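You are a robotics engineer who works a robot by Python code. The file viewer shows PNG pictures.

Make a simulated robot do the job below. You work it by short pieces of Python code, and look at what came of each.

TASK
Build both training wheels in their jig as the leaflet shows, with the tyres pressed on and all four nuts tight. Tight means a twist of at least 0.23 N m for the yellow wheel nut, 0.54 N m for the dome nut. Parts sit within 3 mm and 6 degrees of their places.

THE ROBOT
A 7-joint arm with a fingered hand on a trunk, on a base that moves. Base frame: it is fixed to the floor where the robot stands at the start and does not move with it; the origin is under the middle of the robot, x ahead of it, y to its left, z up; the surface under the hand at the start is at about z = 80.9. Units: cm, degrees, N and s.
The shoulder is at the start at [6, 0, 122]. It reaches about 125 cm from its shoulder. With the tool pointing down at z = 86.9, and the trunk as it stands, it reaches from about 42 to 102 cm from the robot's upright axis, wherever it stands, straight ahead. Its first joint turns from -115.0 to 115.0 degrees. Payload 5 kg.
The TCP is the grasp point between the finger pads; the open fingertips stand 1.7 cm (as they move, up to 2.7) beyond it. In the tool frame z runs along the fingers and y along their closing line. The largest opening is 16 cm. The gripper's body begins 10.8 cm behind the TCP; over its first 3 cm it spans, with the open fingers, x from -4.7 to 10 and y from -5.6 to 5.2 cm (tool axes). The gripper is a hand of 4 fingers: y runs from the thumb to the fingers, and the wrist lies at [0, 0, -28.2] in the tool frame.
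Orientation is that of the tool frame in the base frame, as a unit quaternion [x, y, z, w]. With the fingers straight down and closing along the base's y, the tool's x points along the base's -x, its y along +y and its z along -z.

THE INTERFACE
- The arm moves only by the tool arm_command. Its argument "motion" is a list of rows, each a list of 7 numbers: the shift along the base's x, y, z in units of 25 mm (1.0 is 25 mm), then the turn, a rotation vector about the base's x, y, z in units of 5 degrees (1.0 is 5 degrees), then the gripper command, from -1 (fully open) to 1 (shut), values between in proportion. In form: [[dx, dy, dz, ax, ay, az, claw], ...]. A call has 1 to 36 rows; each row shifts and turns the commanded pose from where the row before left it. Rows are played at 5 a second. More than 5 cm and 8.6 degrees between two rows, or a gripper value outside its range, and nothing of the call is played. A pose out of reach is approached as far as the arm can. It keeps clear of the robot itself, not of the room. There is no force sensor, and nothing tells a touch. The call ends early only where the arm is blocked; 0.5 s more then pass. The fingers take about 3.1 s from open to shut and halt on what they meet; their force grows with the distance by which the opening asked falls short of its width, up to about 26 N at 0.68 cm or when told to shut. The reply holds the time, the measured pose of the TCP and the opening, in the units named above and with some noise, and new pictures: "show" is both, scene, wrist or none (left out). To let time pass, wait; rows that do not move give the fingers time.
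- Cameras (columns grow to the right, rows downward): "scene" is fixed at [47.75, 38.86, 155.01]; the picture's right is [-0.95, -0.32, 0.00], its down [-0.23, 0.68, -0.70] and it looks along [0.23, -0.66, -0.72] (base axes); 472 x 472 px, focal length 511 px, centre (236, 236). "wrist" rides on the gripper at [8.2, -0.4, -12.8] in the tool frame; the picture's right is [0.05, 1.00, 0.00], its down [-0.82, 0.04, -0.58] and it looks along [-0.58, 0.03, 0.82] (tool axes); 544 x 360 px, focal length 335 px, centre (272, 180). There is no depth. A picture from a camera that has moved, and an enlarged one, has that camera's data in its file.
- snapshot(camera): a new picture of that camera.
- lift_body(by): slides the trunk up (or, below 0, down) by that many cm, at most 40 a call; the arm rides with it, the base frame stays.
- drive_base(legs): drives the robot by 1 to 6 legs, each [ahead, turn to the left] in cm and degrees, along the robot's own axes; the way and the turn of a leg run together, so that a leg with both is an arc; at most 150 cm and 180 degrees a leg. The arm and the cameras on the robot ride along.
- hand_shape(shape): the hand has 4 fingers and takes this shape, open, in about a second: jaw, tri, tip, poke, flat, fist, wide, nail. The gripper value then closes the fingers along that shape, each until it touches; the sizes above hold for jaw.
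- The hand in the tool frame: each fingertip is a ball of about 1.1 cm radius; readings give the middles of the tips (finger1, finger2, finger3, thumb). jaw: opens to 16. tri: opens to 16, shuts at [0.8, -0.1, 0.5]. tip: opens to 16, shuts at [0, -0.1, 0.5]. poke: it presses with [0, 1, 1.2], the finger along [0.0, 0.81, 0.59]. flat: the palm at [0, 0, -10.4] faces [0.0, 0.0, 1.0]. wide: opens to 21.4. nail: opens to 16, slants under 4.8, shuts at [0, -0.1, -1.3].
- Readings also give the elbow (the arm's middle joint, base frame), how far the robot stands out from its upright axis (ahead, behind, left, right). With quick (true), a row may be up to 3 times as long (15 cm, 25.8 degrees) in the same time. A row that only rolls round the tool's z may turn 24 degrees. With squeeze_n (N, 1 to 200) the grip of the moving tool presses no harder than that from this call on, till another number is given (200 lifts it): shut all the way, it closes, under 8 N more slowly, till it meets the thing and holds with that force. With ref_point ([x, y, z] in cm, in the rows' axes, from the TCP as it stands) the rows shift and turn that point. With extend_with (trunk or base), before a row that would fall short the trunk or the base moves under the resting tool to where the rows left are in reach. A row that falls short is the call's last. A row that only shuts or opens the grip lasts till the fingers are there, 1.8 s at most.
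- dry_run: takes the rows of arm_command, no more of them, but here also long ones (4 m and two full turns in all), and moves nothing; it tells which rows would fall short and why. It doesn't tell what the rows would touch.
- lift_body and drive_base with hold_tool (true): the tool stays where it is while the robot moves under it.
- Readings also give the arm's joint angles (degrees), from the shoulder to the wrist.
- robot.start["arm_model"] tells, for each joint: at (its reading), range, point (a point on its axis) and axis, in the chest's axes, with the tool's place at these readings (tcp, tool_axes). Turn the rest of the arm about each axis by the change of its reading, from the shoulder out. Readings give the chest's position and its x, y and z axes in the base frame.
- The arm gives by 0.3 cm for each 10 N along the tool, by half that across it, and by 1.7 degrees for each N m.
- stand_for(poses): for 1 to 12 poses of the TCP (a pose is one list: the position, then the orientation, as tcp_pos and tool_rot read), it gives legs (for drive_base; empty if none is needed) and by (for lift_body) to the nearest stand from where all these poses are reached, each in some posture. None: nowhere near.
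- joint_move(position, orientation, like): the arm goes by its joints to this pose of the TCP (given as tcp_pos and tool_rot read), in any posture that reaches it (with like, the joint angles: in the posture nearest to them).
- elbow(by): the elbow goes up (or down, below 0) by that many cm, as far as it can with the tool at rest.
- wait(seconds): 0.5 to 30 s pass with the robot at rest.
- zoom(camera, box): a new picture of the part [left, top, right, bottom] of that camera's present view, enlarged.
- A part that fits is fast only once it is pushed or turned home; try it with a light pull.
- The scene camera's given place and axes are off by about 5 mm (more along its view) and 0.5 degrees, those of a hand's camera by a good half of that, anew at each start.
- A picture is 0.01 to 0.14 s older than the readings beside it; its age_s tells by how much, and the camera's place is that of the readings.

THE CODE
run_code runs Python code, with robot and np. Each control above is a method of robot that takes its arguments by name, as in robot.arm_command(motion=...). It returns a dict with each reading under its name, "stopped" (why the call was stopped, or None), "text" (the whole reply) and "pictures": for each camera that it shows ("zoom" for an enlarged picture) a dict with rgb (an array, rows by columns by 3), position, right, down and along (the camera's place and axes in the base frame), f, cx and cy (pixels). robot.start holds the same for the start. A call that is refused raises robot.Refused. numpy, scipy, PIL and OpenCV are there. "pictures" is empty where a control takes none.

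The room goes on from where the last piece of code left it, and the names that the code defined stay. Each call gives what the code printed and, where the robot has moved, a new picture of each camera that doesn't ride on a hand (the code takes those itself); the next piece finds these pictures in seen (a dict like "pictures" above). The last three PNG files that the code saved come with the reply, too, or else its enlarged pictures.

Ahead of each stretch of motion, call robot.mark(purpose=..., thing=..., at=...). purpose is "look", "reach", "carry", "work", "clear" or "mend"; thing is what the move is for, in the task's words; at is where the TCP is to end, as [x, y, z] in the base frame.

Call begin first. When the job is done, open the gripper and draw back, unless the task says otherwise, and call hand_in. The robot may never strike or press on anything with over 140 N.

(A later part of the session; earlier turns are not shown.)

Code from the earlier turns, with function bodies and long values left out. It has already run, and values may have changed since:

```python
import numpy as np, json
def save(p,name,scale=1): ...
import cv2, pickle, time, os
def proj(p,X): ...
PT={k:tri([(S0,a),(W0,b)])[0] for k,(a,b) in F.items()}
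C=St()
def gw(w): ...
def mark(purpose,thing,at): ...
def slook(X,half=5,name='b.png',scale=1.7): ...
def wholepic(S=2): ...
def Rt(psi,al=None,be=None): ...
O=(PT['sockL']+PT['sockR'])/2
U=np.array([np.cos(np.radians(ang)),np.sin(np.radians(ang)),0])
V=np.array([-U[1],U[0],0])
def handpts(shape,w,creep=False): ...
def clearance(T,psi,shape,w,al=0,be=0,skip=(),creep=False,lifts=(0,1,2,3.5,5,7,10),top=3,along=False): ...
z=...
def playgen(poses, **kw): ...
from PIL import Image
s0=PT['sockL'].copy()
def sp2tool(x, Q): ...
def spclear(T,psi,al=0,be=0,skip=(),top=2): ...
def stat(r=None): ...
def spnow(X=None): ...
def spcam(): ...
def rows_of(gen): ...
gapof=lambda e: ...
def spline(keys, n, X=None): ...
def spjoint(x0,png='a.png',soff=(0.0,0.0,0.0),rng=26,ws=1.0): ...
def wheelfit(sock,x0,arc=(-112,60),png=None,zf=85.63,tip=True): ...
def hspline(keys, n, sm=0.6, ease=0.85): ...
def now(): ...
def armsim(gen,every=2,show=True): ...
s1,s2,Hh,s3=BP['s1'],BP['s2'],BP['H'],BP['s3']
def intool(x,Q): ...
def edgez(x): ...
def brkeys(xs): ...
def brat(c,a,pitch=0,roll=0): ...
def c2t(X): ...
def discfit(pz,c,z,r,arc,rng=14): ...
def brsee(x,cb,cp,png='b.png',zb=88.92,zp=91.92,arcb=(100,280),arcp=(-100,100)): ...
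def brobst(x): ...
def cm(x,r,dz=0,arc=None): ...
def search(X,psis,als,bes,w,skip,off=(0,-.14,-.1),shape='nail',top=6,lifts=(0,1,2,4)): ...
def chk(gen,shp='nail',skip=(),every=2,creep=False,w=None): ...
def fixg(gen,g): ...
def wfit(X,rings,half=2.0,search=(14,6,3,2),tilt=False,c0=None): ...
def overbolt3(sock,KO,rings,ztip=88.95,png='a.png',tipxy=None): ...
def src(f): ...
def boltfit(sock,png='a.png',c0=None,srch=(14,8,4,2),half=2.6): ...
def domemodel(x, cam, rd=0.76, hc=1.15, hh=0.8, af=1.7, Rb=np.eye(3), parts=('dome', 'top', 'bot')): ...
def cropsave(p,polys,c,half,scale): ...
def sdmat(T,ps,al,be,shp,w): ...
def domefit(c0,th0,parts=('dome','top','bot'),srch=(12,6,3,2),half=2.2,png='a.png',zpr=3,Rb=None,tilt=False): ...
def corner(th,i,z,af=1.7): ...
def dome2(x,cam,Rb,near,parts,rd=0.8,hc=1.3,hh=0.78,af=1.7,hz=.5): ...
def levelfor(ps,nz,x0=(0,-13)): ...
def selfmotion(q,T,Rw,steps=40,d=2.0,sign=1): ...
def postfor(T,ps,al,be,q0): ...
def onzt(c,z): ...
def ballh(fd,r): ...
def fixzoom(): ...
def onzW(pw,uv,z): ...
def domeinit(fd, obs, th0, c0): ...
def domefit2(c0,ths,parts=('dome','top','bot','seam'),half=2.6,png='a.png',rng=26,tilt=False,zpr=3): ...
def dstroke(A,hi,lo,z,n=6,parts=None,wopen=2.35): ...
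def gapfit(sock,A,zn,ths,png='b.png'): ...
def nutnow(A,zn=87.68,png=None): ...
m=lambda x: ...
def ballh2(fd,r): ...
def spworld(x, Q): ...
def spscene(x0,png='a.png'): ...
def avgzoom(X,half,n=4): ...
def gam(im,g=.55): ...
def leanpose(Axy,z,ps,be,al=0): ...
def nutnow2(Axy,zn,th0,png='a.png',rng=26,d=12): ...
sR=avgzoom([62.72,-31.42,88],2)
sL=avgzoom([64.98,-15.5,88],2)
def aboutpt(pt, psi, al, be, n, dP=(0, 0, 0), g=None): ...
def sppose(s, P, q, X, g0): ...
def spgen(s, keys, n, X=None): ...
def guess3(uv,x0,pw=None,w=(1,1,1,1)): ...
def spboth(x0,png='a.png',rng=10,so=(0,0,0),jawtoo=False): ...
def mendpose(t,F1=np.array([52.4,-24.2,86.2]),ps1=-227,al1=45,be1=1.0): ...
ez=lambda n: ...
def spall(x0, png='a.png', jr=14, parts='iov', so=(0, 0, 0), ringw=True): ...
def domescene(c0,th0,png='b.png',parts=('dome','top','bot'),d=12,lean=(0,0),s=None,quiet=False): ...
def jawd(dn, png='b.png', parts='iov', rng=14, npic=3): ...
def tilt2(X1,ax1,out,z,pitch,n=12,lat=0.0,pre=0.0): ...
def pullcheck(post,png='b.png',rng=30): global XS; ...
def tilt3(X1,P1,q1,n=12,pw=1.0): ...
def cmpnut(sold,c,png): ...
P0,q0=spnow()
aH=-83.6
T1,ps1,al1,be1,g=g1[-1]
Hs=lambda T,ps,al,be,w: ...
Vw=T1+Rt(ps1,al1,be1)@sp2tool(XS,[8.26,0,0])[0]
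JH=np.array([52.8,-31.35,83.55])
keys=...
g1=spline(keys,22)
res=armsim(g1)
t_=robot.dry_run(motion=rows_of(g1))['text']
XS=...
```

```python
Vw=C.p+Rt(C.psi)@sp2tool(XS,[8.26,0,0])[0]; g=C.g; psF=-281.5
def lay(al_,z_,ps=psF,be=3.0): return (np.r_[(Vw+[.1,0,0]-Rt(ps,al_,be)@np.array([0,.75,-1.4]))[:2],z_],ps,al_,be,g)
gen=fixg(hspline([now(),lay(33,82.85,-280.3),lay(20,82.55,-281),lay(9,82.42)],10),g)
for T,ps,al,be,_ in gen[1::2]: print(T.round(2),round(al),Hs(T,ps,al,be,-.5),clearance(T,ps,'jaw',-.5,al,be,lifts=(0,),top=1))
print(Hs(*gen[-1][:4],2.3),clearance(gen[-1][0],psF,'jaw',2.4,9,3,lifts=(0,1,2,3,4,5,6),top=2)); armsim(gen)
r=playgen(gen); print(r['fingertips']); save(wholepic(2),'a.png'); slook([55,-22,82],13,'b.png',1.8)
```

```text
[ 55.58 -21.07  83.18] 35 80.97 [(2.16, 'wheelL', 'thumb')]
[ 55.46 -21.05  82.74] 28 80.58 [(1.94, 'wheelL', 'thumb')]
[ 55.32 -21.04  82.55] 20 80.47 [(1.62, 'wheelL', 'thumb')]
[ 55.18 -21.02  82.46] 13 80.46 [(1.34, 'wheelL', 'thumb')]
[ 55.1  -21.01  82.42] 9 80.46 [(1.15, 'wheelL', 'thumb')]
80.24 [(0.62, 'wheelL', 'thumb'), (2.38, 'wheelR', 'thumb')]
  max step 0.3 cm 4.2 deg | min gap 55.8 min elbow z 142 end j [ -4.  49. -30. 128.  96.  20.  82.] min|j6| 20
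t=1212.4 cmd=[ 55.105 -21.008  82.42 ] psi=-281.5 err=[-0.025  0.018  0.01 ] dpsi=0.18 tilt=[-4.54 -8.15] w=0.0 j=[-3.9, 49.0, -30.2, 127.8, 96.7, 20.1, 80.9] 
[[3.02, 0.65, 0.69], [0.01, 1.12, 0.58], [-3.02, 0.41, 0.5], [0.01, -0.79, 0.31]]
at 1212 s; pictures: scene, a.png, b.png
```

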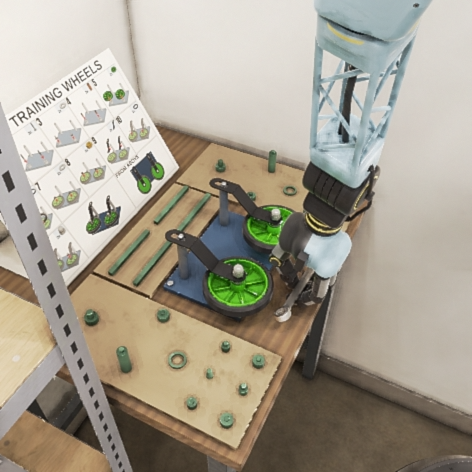

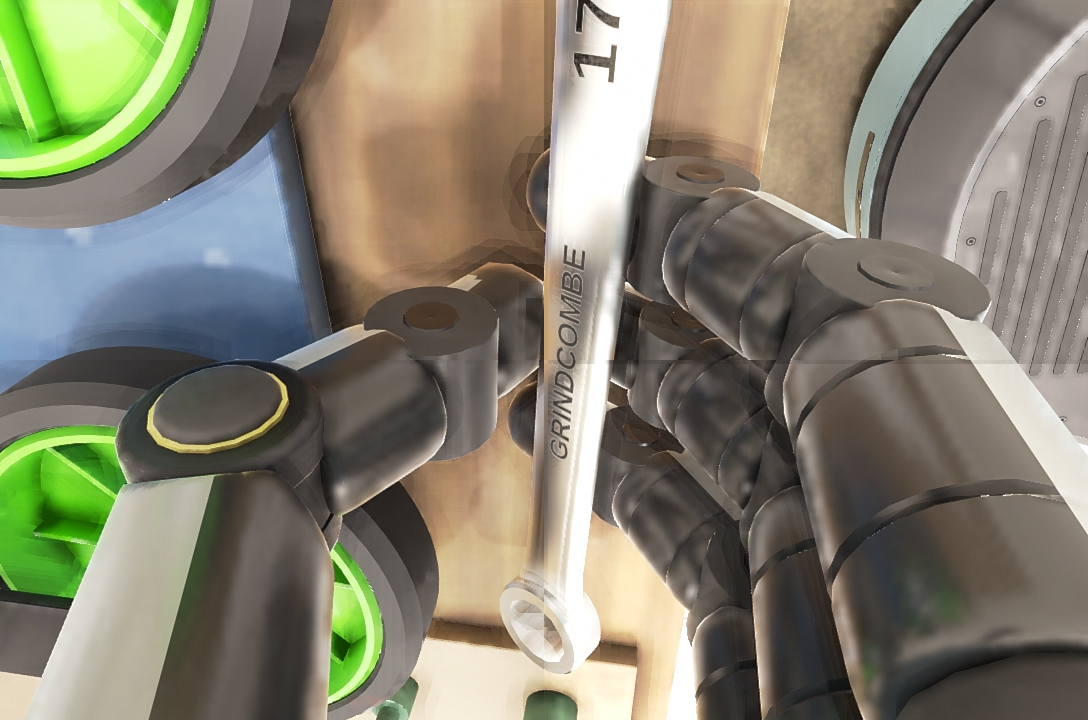

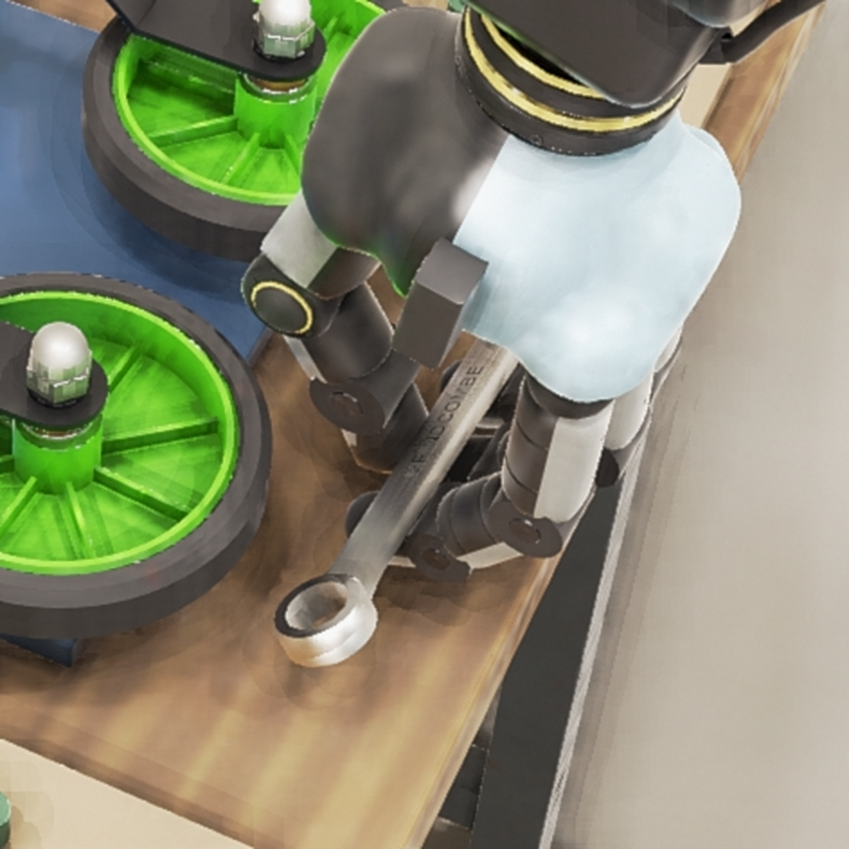

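```python
mark('clear','spanner',C.p+[0,0,12]); p0=C.p.copy()
r=playgen([(p0+[0,0,dz],C.psi,al_,C.be,gw(w)) for w,al_,dz in ((0.5,8.5,0),(0.85,7.8,0),(1.2,7,0.0),(1.55,6.3,0.02),(1.9,5.6,0.04),(2.3,5,0.06))]); print(r['fingertips'])
save(wholepic(2),'a.png'); slook([55,-22,82],13,'b.png',1.8)
```

```text
t=1214.1 cmd=[ 55.105 -21.008  82.48 ] psi=-281.5 err=[-0.045  0.098  0.19 ] dpsi=0.29 tilt=[-3.75 -4.27] w=2.49 j=[-6.0, 50.0, -32.7, 125.2, 79.7, 22.2, 98.1] 
[[2.99, 2.43, 0.59], [0.02, 2.27, 0.64], [-2.95, 2.51, 0.67], [0.04, -2.43, 0.4]]
at 1214 s; pictures: scene, a.png, b.png
```

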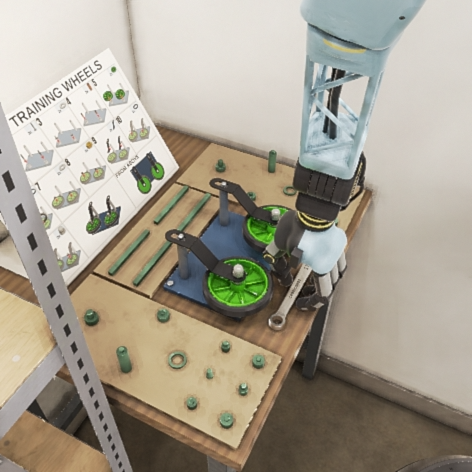

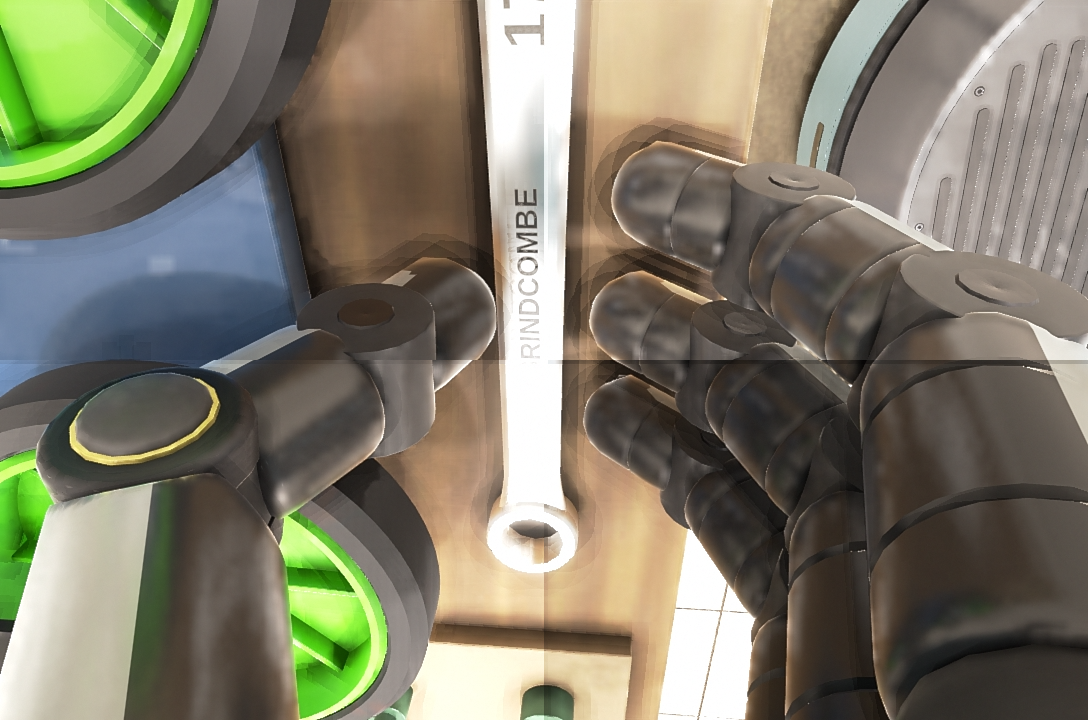

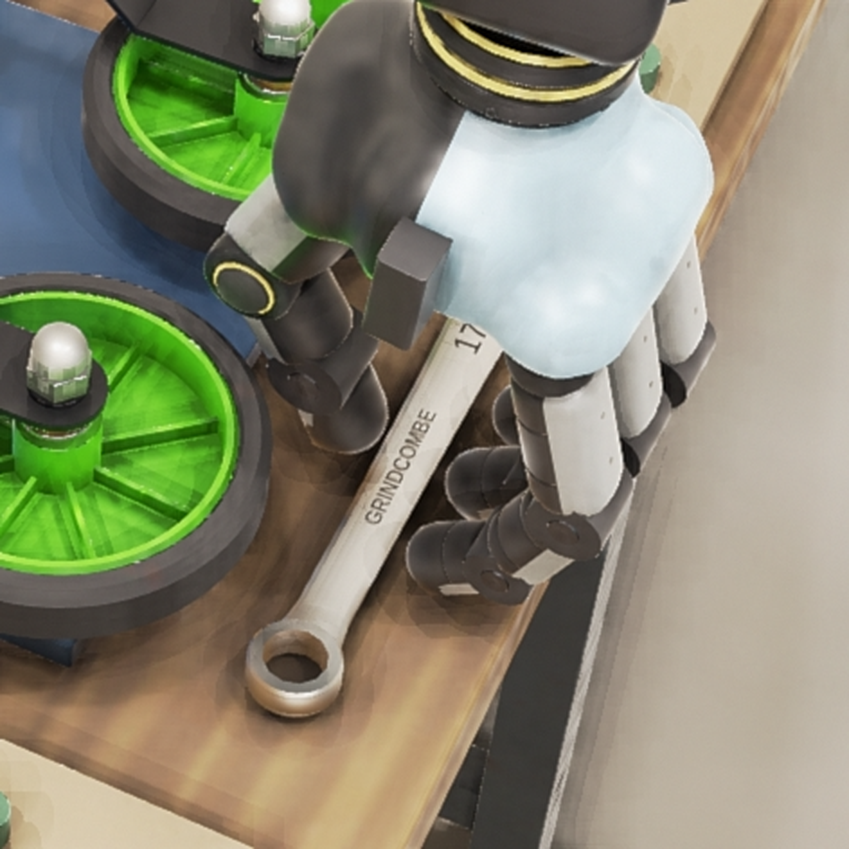

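```python
p0=C.p.copy(); g=C.g; PE=np.array([49.5,-23.5,102.0])
gen=hspline([now(),(p0+[0,0,1.6],C.psi,5,3,g),(p0+[0,0,5]-0.9*U,C.psi,5,2,g),(p0+[0,-.3,11]-2.5*U,C.psi,4,1,g),(PE,-279,3,0,g)],20,sm=1.0)
gs=np.interp(np.arange(20),[0,7,19],[g,g,-1]); gen=[(T,ps,al,be,float(g_)) for (T,ps,al,be,_),g_ in zip(gen,gs)]
res=armsim(gen); cl=[clearance(T,ps,'jaw',8*(1-g_),al,be,lifts=(0,),top=1)[0] for T,ps,al,be,g_ in gen]; print(cl[:10],min(cl)); print([round(q[5]) for q,e in res])
t_=robot.dry_run(motion=rows_of(gen))['text']; print(t_)
if min(cl)[0]>0.3 and t_.startswith('every row'):
    mark('clear','spanner',PE); r=playgen(gen); stat(); print(r['fingertips'])
    save(wholepic(2),'a.png'); slook([63,-23,85],17,'b.png',2.2)
```

```text
max step 1.5 cm 0.4 deg | min gap 57.3 min elbow z 151 end j [-19.  32. -58. 130.  48.  39. 116.] min|j6| 22
[(0.54, 'wheelL', 'thumb'), (0.7, 'wheelL', 'thumb'), (0.94, 'wheelL', 'thumb'), (1.27, 'wheelL', 'thumb'), (1.9, 'wheelL', 'thumb'), (2.66, 'wheelL', 'thumb'), (3.53, 'wheelL', 'thumb'), (4.55, 'wheelL', 'thumb'), (5.51, 'wheelL', 'thumb'), (6.64, 'wheelL', 'thumb')] (0.54, 'wheelL', 'thumb')
[22, 23, 23, 24, 25, 26, 27, 28, 29, 31, 32, 33, 34, 35, 36, 37, 38, 39, 39, 39]
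every row is in reach
fingertips at the last pose, as now bent (base frame): [[46.7, -26.1, 101.4], [47.2, -23.2, 101.4], [47.5, -20.2, 101.4], [51.9, -23.9, 101.8]]
t=1218.6 cmd=[ 49.5 -23.5 102. ] psi=-279.0 err=[-0.12  0.08  0.  ] dpsi=-0.01 tilt=[-0.4  -3.06] w=8.73 j=[-18.7, 31.5, -56.8, 129.8, 47.3, 38.7, 116.3] 
  elbow [33.99, 5.36, 163.41] wall gap 58.8 chest [-0.02, -0.13, 122.13] out [58.7, 31.0, 35.0, 35.0]
[[3.0, 5.42, 0.63], [-0.02, 5.37, 0.75], [-2.94, 5.42, 0.73], [-0.03, -5.55, 0.38]]
at 1219 s; pictures: scene, a.png, b.png
```

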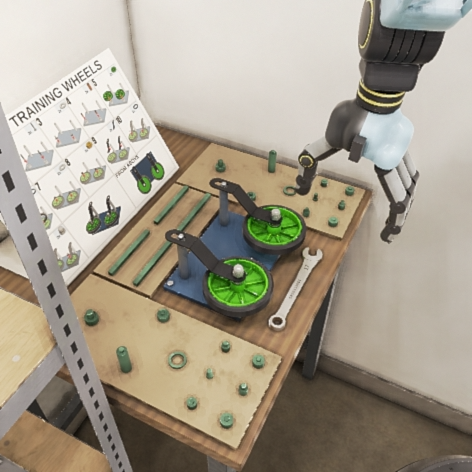

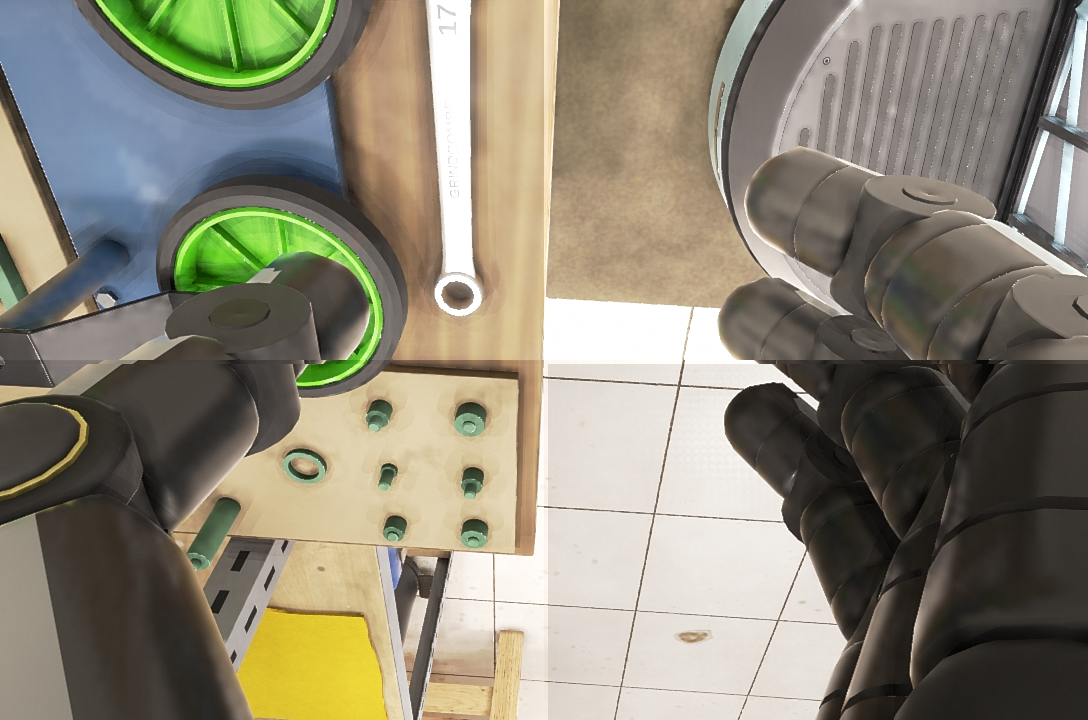

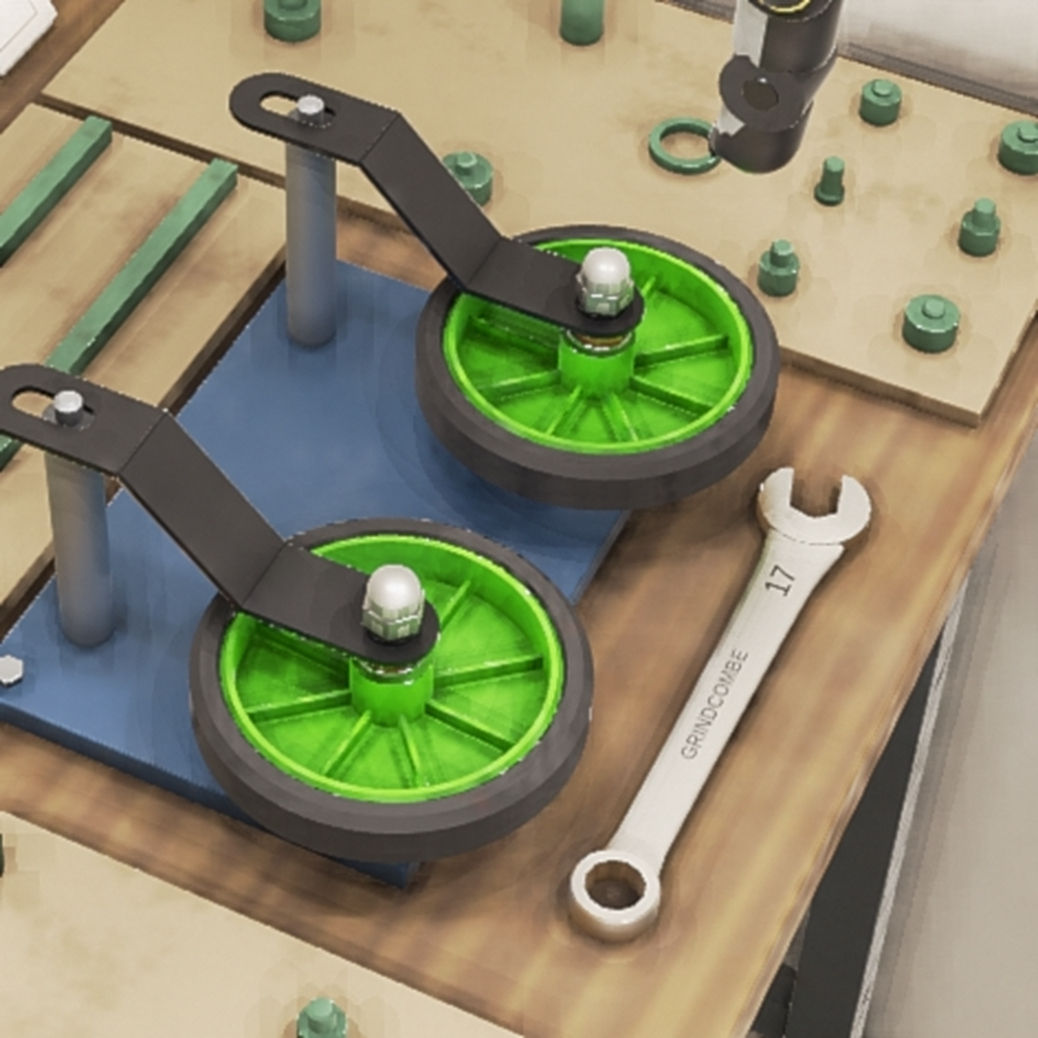

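```python
xs_=spscene(np.array([56.3,-13.0,-99.5]),png=None); print('start (55.33,-12.69,-98.9)')
xl=wheelfit('sockL',[65.0,-15.46,85.63,0,0],arc=(20,330),tip=False); xr=wheelfit('sockR',[62.7,-31.35,85.63,0,0],arc=(20,330),tip=False)
print(PT['sockL'],PT['sockR'])
d1=domescene([64.98,-15.5,87.78],10,None); d2=domescene([62.72,-31.4,87.78],37,None)
s0=robot.start['pictures']['scene']['rgb']; s1=robot.snapshot(camera='scene')['pictures']['scene']['rgb']
Image.fromarray(cv2.resize(np.hstack([s0,s1]),None,fx=1.7,fy=1.7,interpolation=cv2.INTER_CUBIC)).save('a.png')
z=robot.zoom(camera='scene',box=[0,90,190,280])['pictures']['zoom']['rgb']; Image.fromarray(cv2.resize(z,None,fx=2.2,fy=2.2,interpolation=cv2.INTER_CUBIC)).save('b.png')
z=robot.zoom(camera='scene',box=[155,170,315,330])['pictures']['zoom']['rgb']; Image.fromarray(cv2.resize(z,None,fx=2.2,fy=2.2,interpolation=cv2.INTER_CUBIC)).save('c.png')
```

```text
18.358023928175072
spanner [ 56.72 -12.76 -97.95] 0.47
Traceback (most recent call last):
  File "code691", line 1, in <module>
    xs_=spscene(np.array([56.3,-13.0,-99.5]),png=None); print('start (55.33,-12.69,-98.9)')
  File "code608", line 13, in spscene
    Image.fromarray(np.hstack([overlay(p_,[m(x)[0]],None,1.2) for p_,m in items])).save(png); return x
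    ~~~~~~~~~~~~~~~~~~~~~~~~~~~~~~~~~~~~~~~~~~~~~~~~~~~~~~~~~~~~~~~~~~~~~~~~~~~~~~~~~~~^^^^^
ValueError: unknown file extension:
at 1220 s; pictures: 6195_zoom.png, 6197_zoom.png, 6199_zoom.png
```

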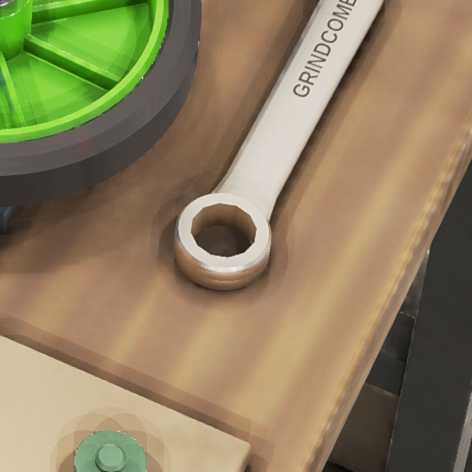

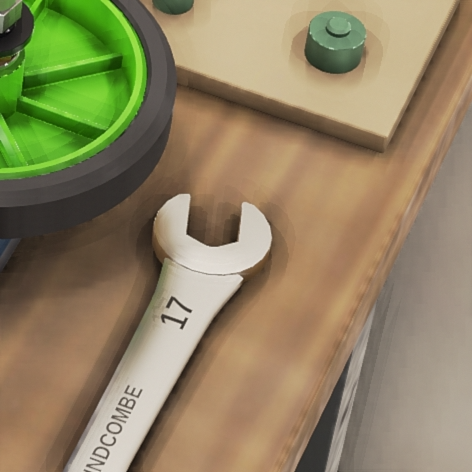

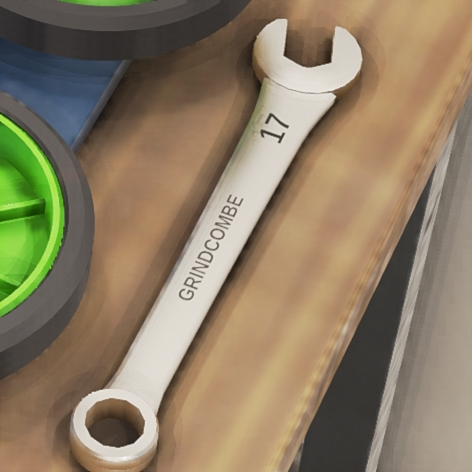

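```python
xl=wheelfit('sockL',[65.0,-15.46,85.63,0,0],arc=(20,330),tip=False); xr=wheelfit('sockR',[62.7,-31.35,85.63,0,0],arc=(20,330),tip=False)
print(PT['sockL'],PT['sockR'])
d1=domescene([64.98,-15.5,87.78],10,None); d2=domescene([62.72,-31.4,87.78],37,None)
s0=robot.start['pictures']['scene']['rgb']; sn=robot.snapshot(camera='scene'); s1=sn['pictures']['scene']['rgb']; print(sn['text'][:300])
Image.fromarray(cv2.resize(np.hstack([s0,s1]),None,fx=1.7,fy=1.7,interpolation=cv2.INTER_CUBIC)).save('a.png')
z=robot.zoom(camera='scene',box=[0,90,190,280])['pictures']['zoom']['rgb']; Image.fromarray(cv2.resize(z,None,fx=2.2,fy=2.2,interpolation=cv2.INTER_CUBIC)).save('b.png')
z=robot.zoom(camera='scene',box=[155,170,315,330])['pictures']['zoom']['rgb']; Image.fromarray(cv2.resize(z,None,fx=2.2,fy=2.2,interpolation=cv2.INTER_CUBIC)).save('c.png')
```

```text
wheel [ 64.92 -15.4   85.63  -0.69  -0.46] rms 0.25 head [ 64.94 -15.43  83.03] spokes -14.7
  wheel [ 62.71 -31.28  85.63  -0.6   -0.06] rms 0.25 head [ 62.71 -31.31  83.03] spokes -13.3
[ 64.947 -15.435  83.04 ] [ 62.68  -31.295  83.038]
  dome [ 64.94 -15.49  10.28] flats 10.3 rms 0.2
  dome [ 62.68 -31.36  37.72] flats 37.7 rms 0.22
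taken
at 1220 s; pictures: a.png, b.png, c.png
```

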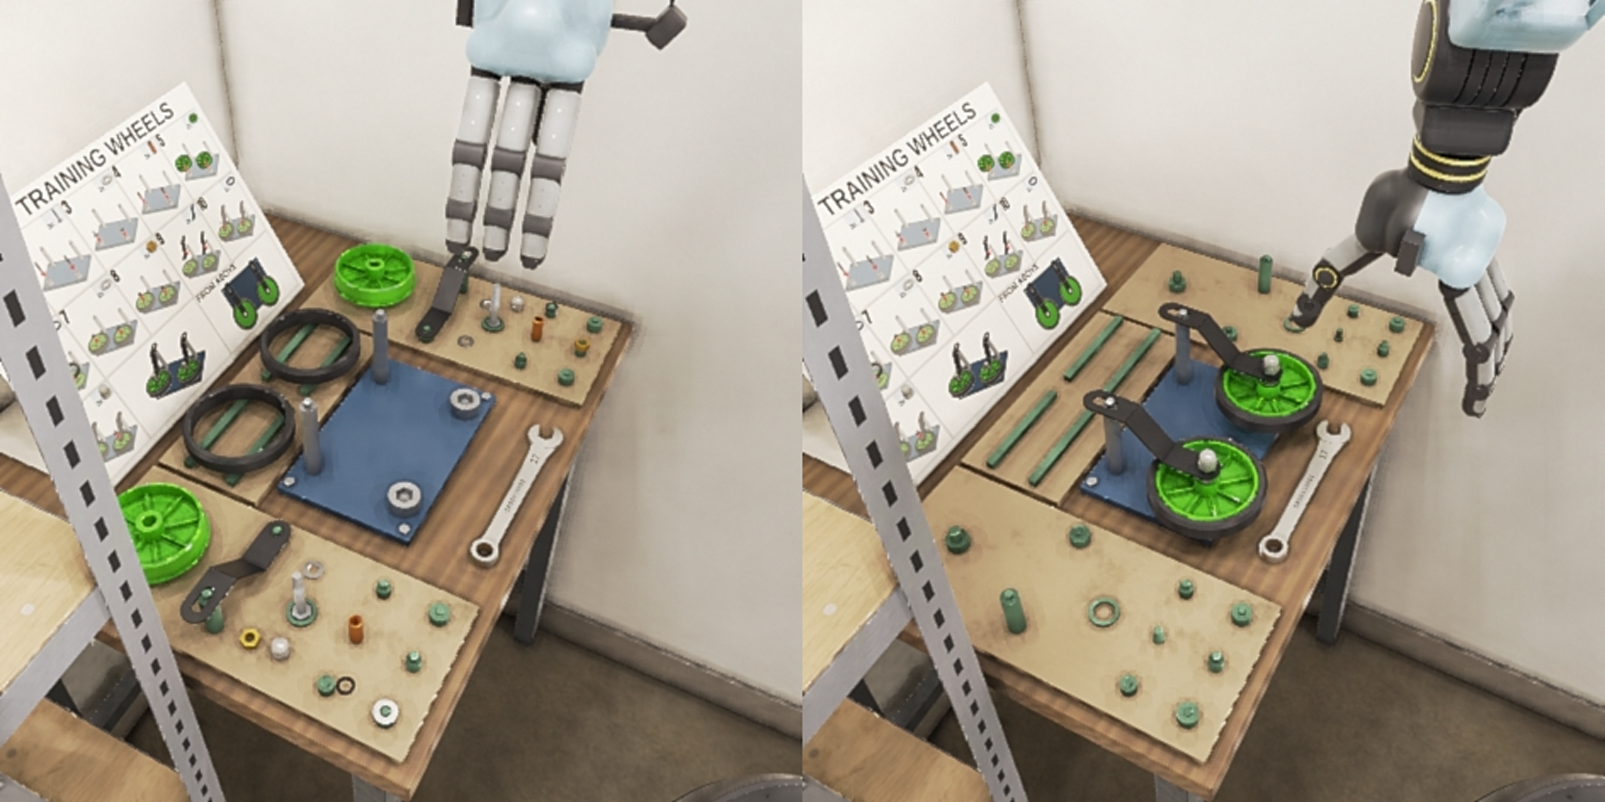

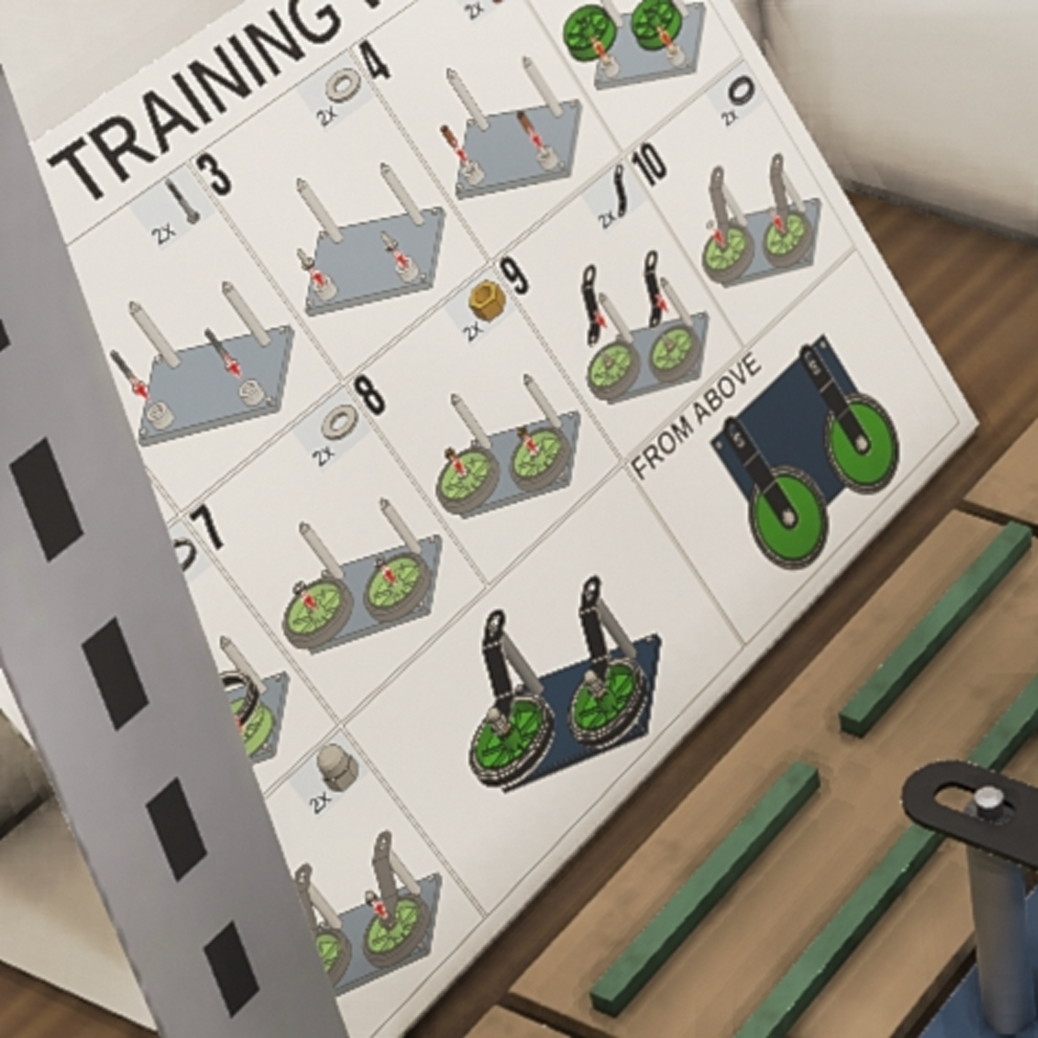

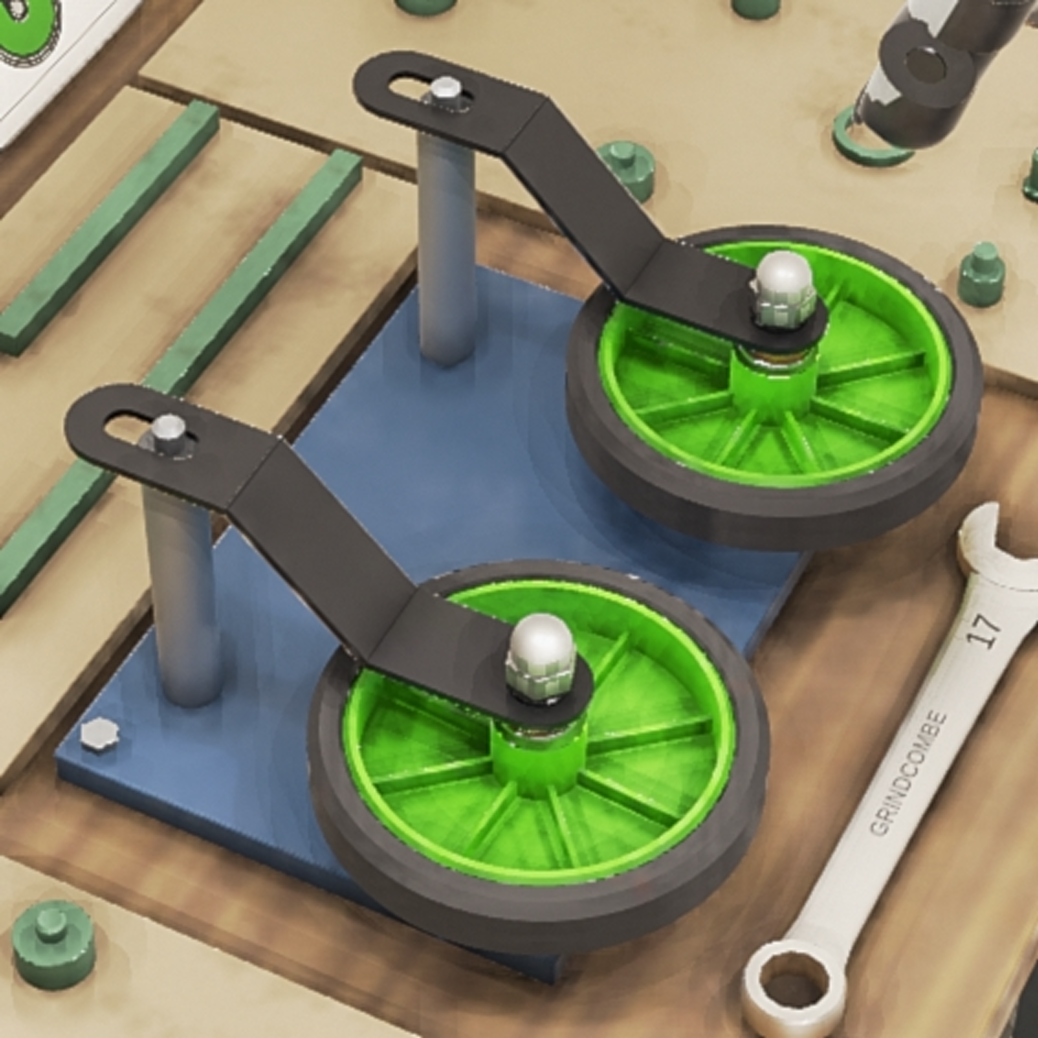

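Request:
hand_in()

```text
Handed in.
```

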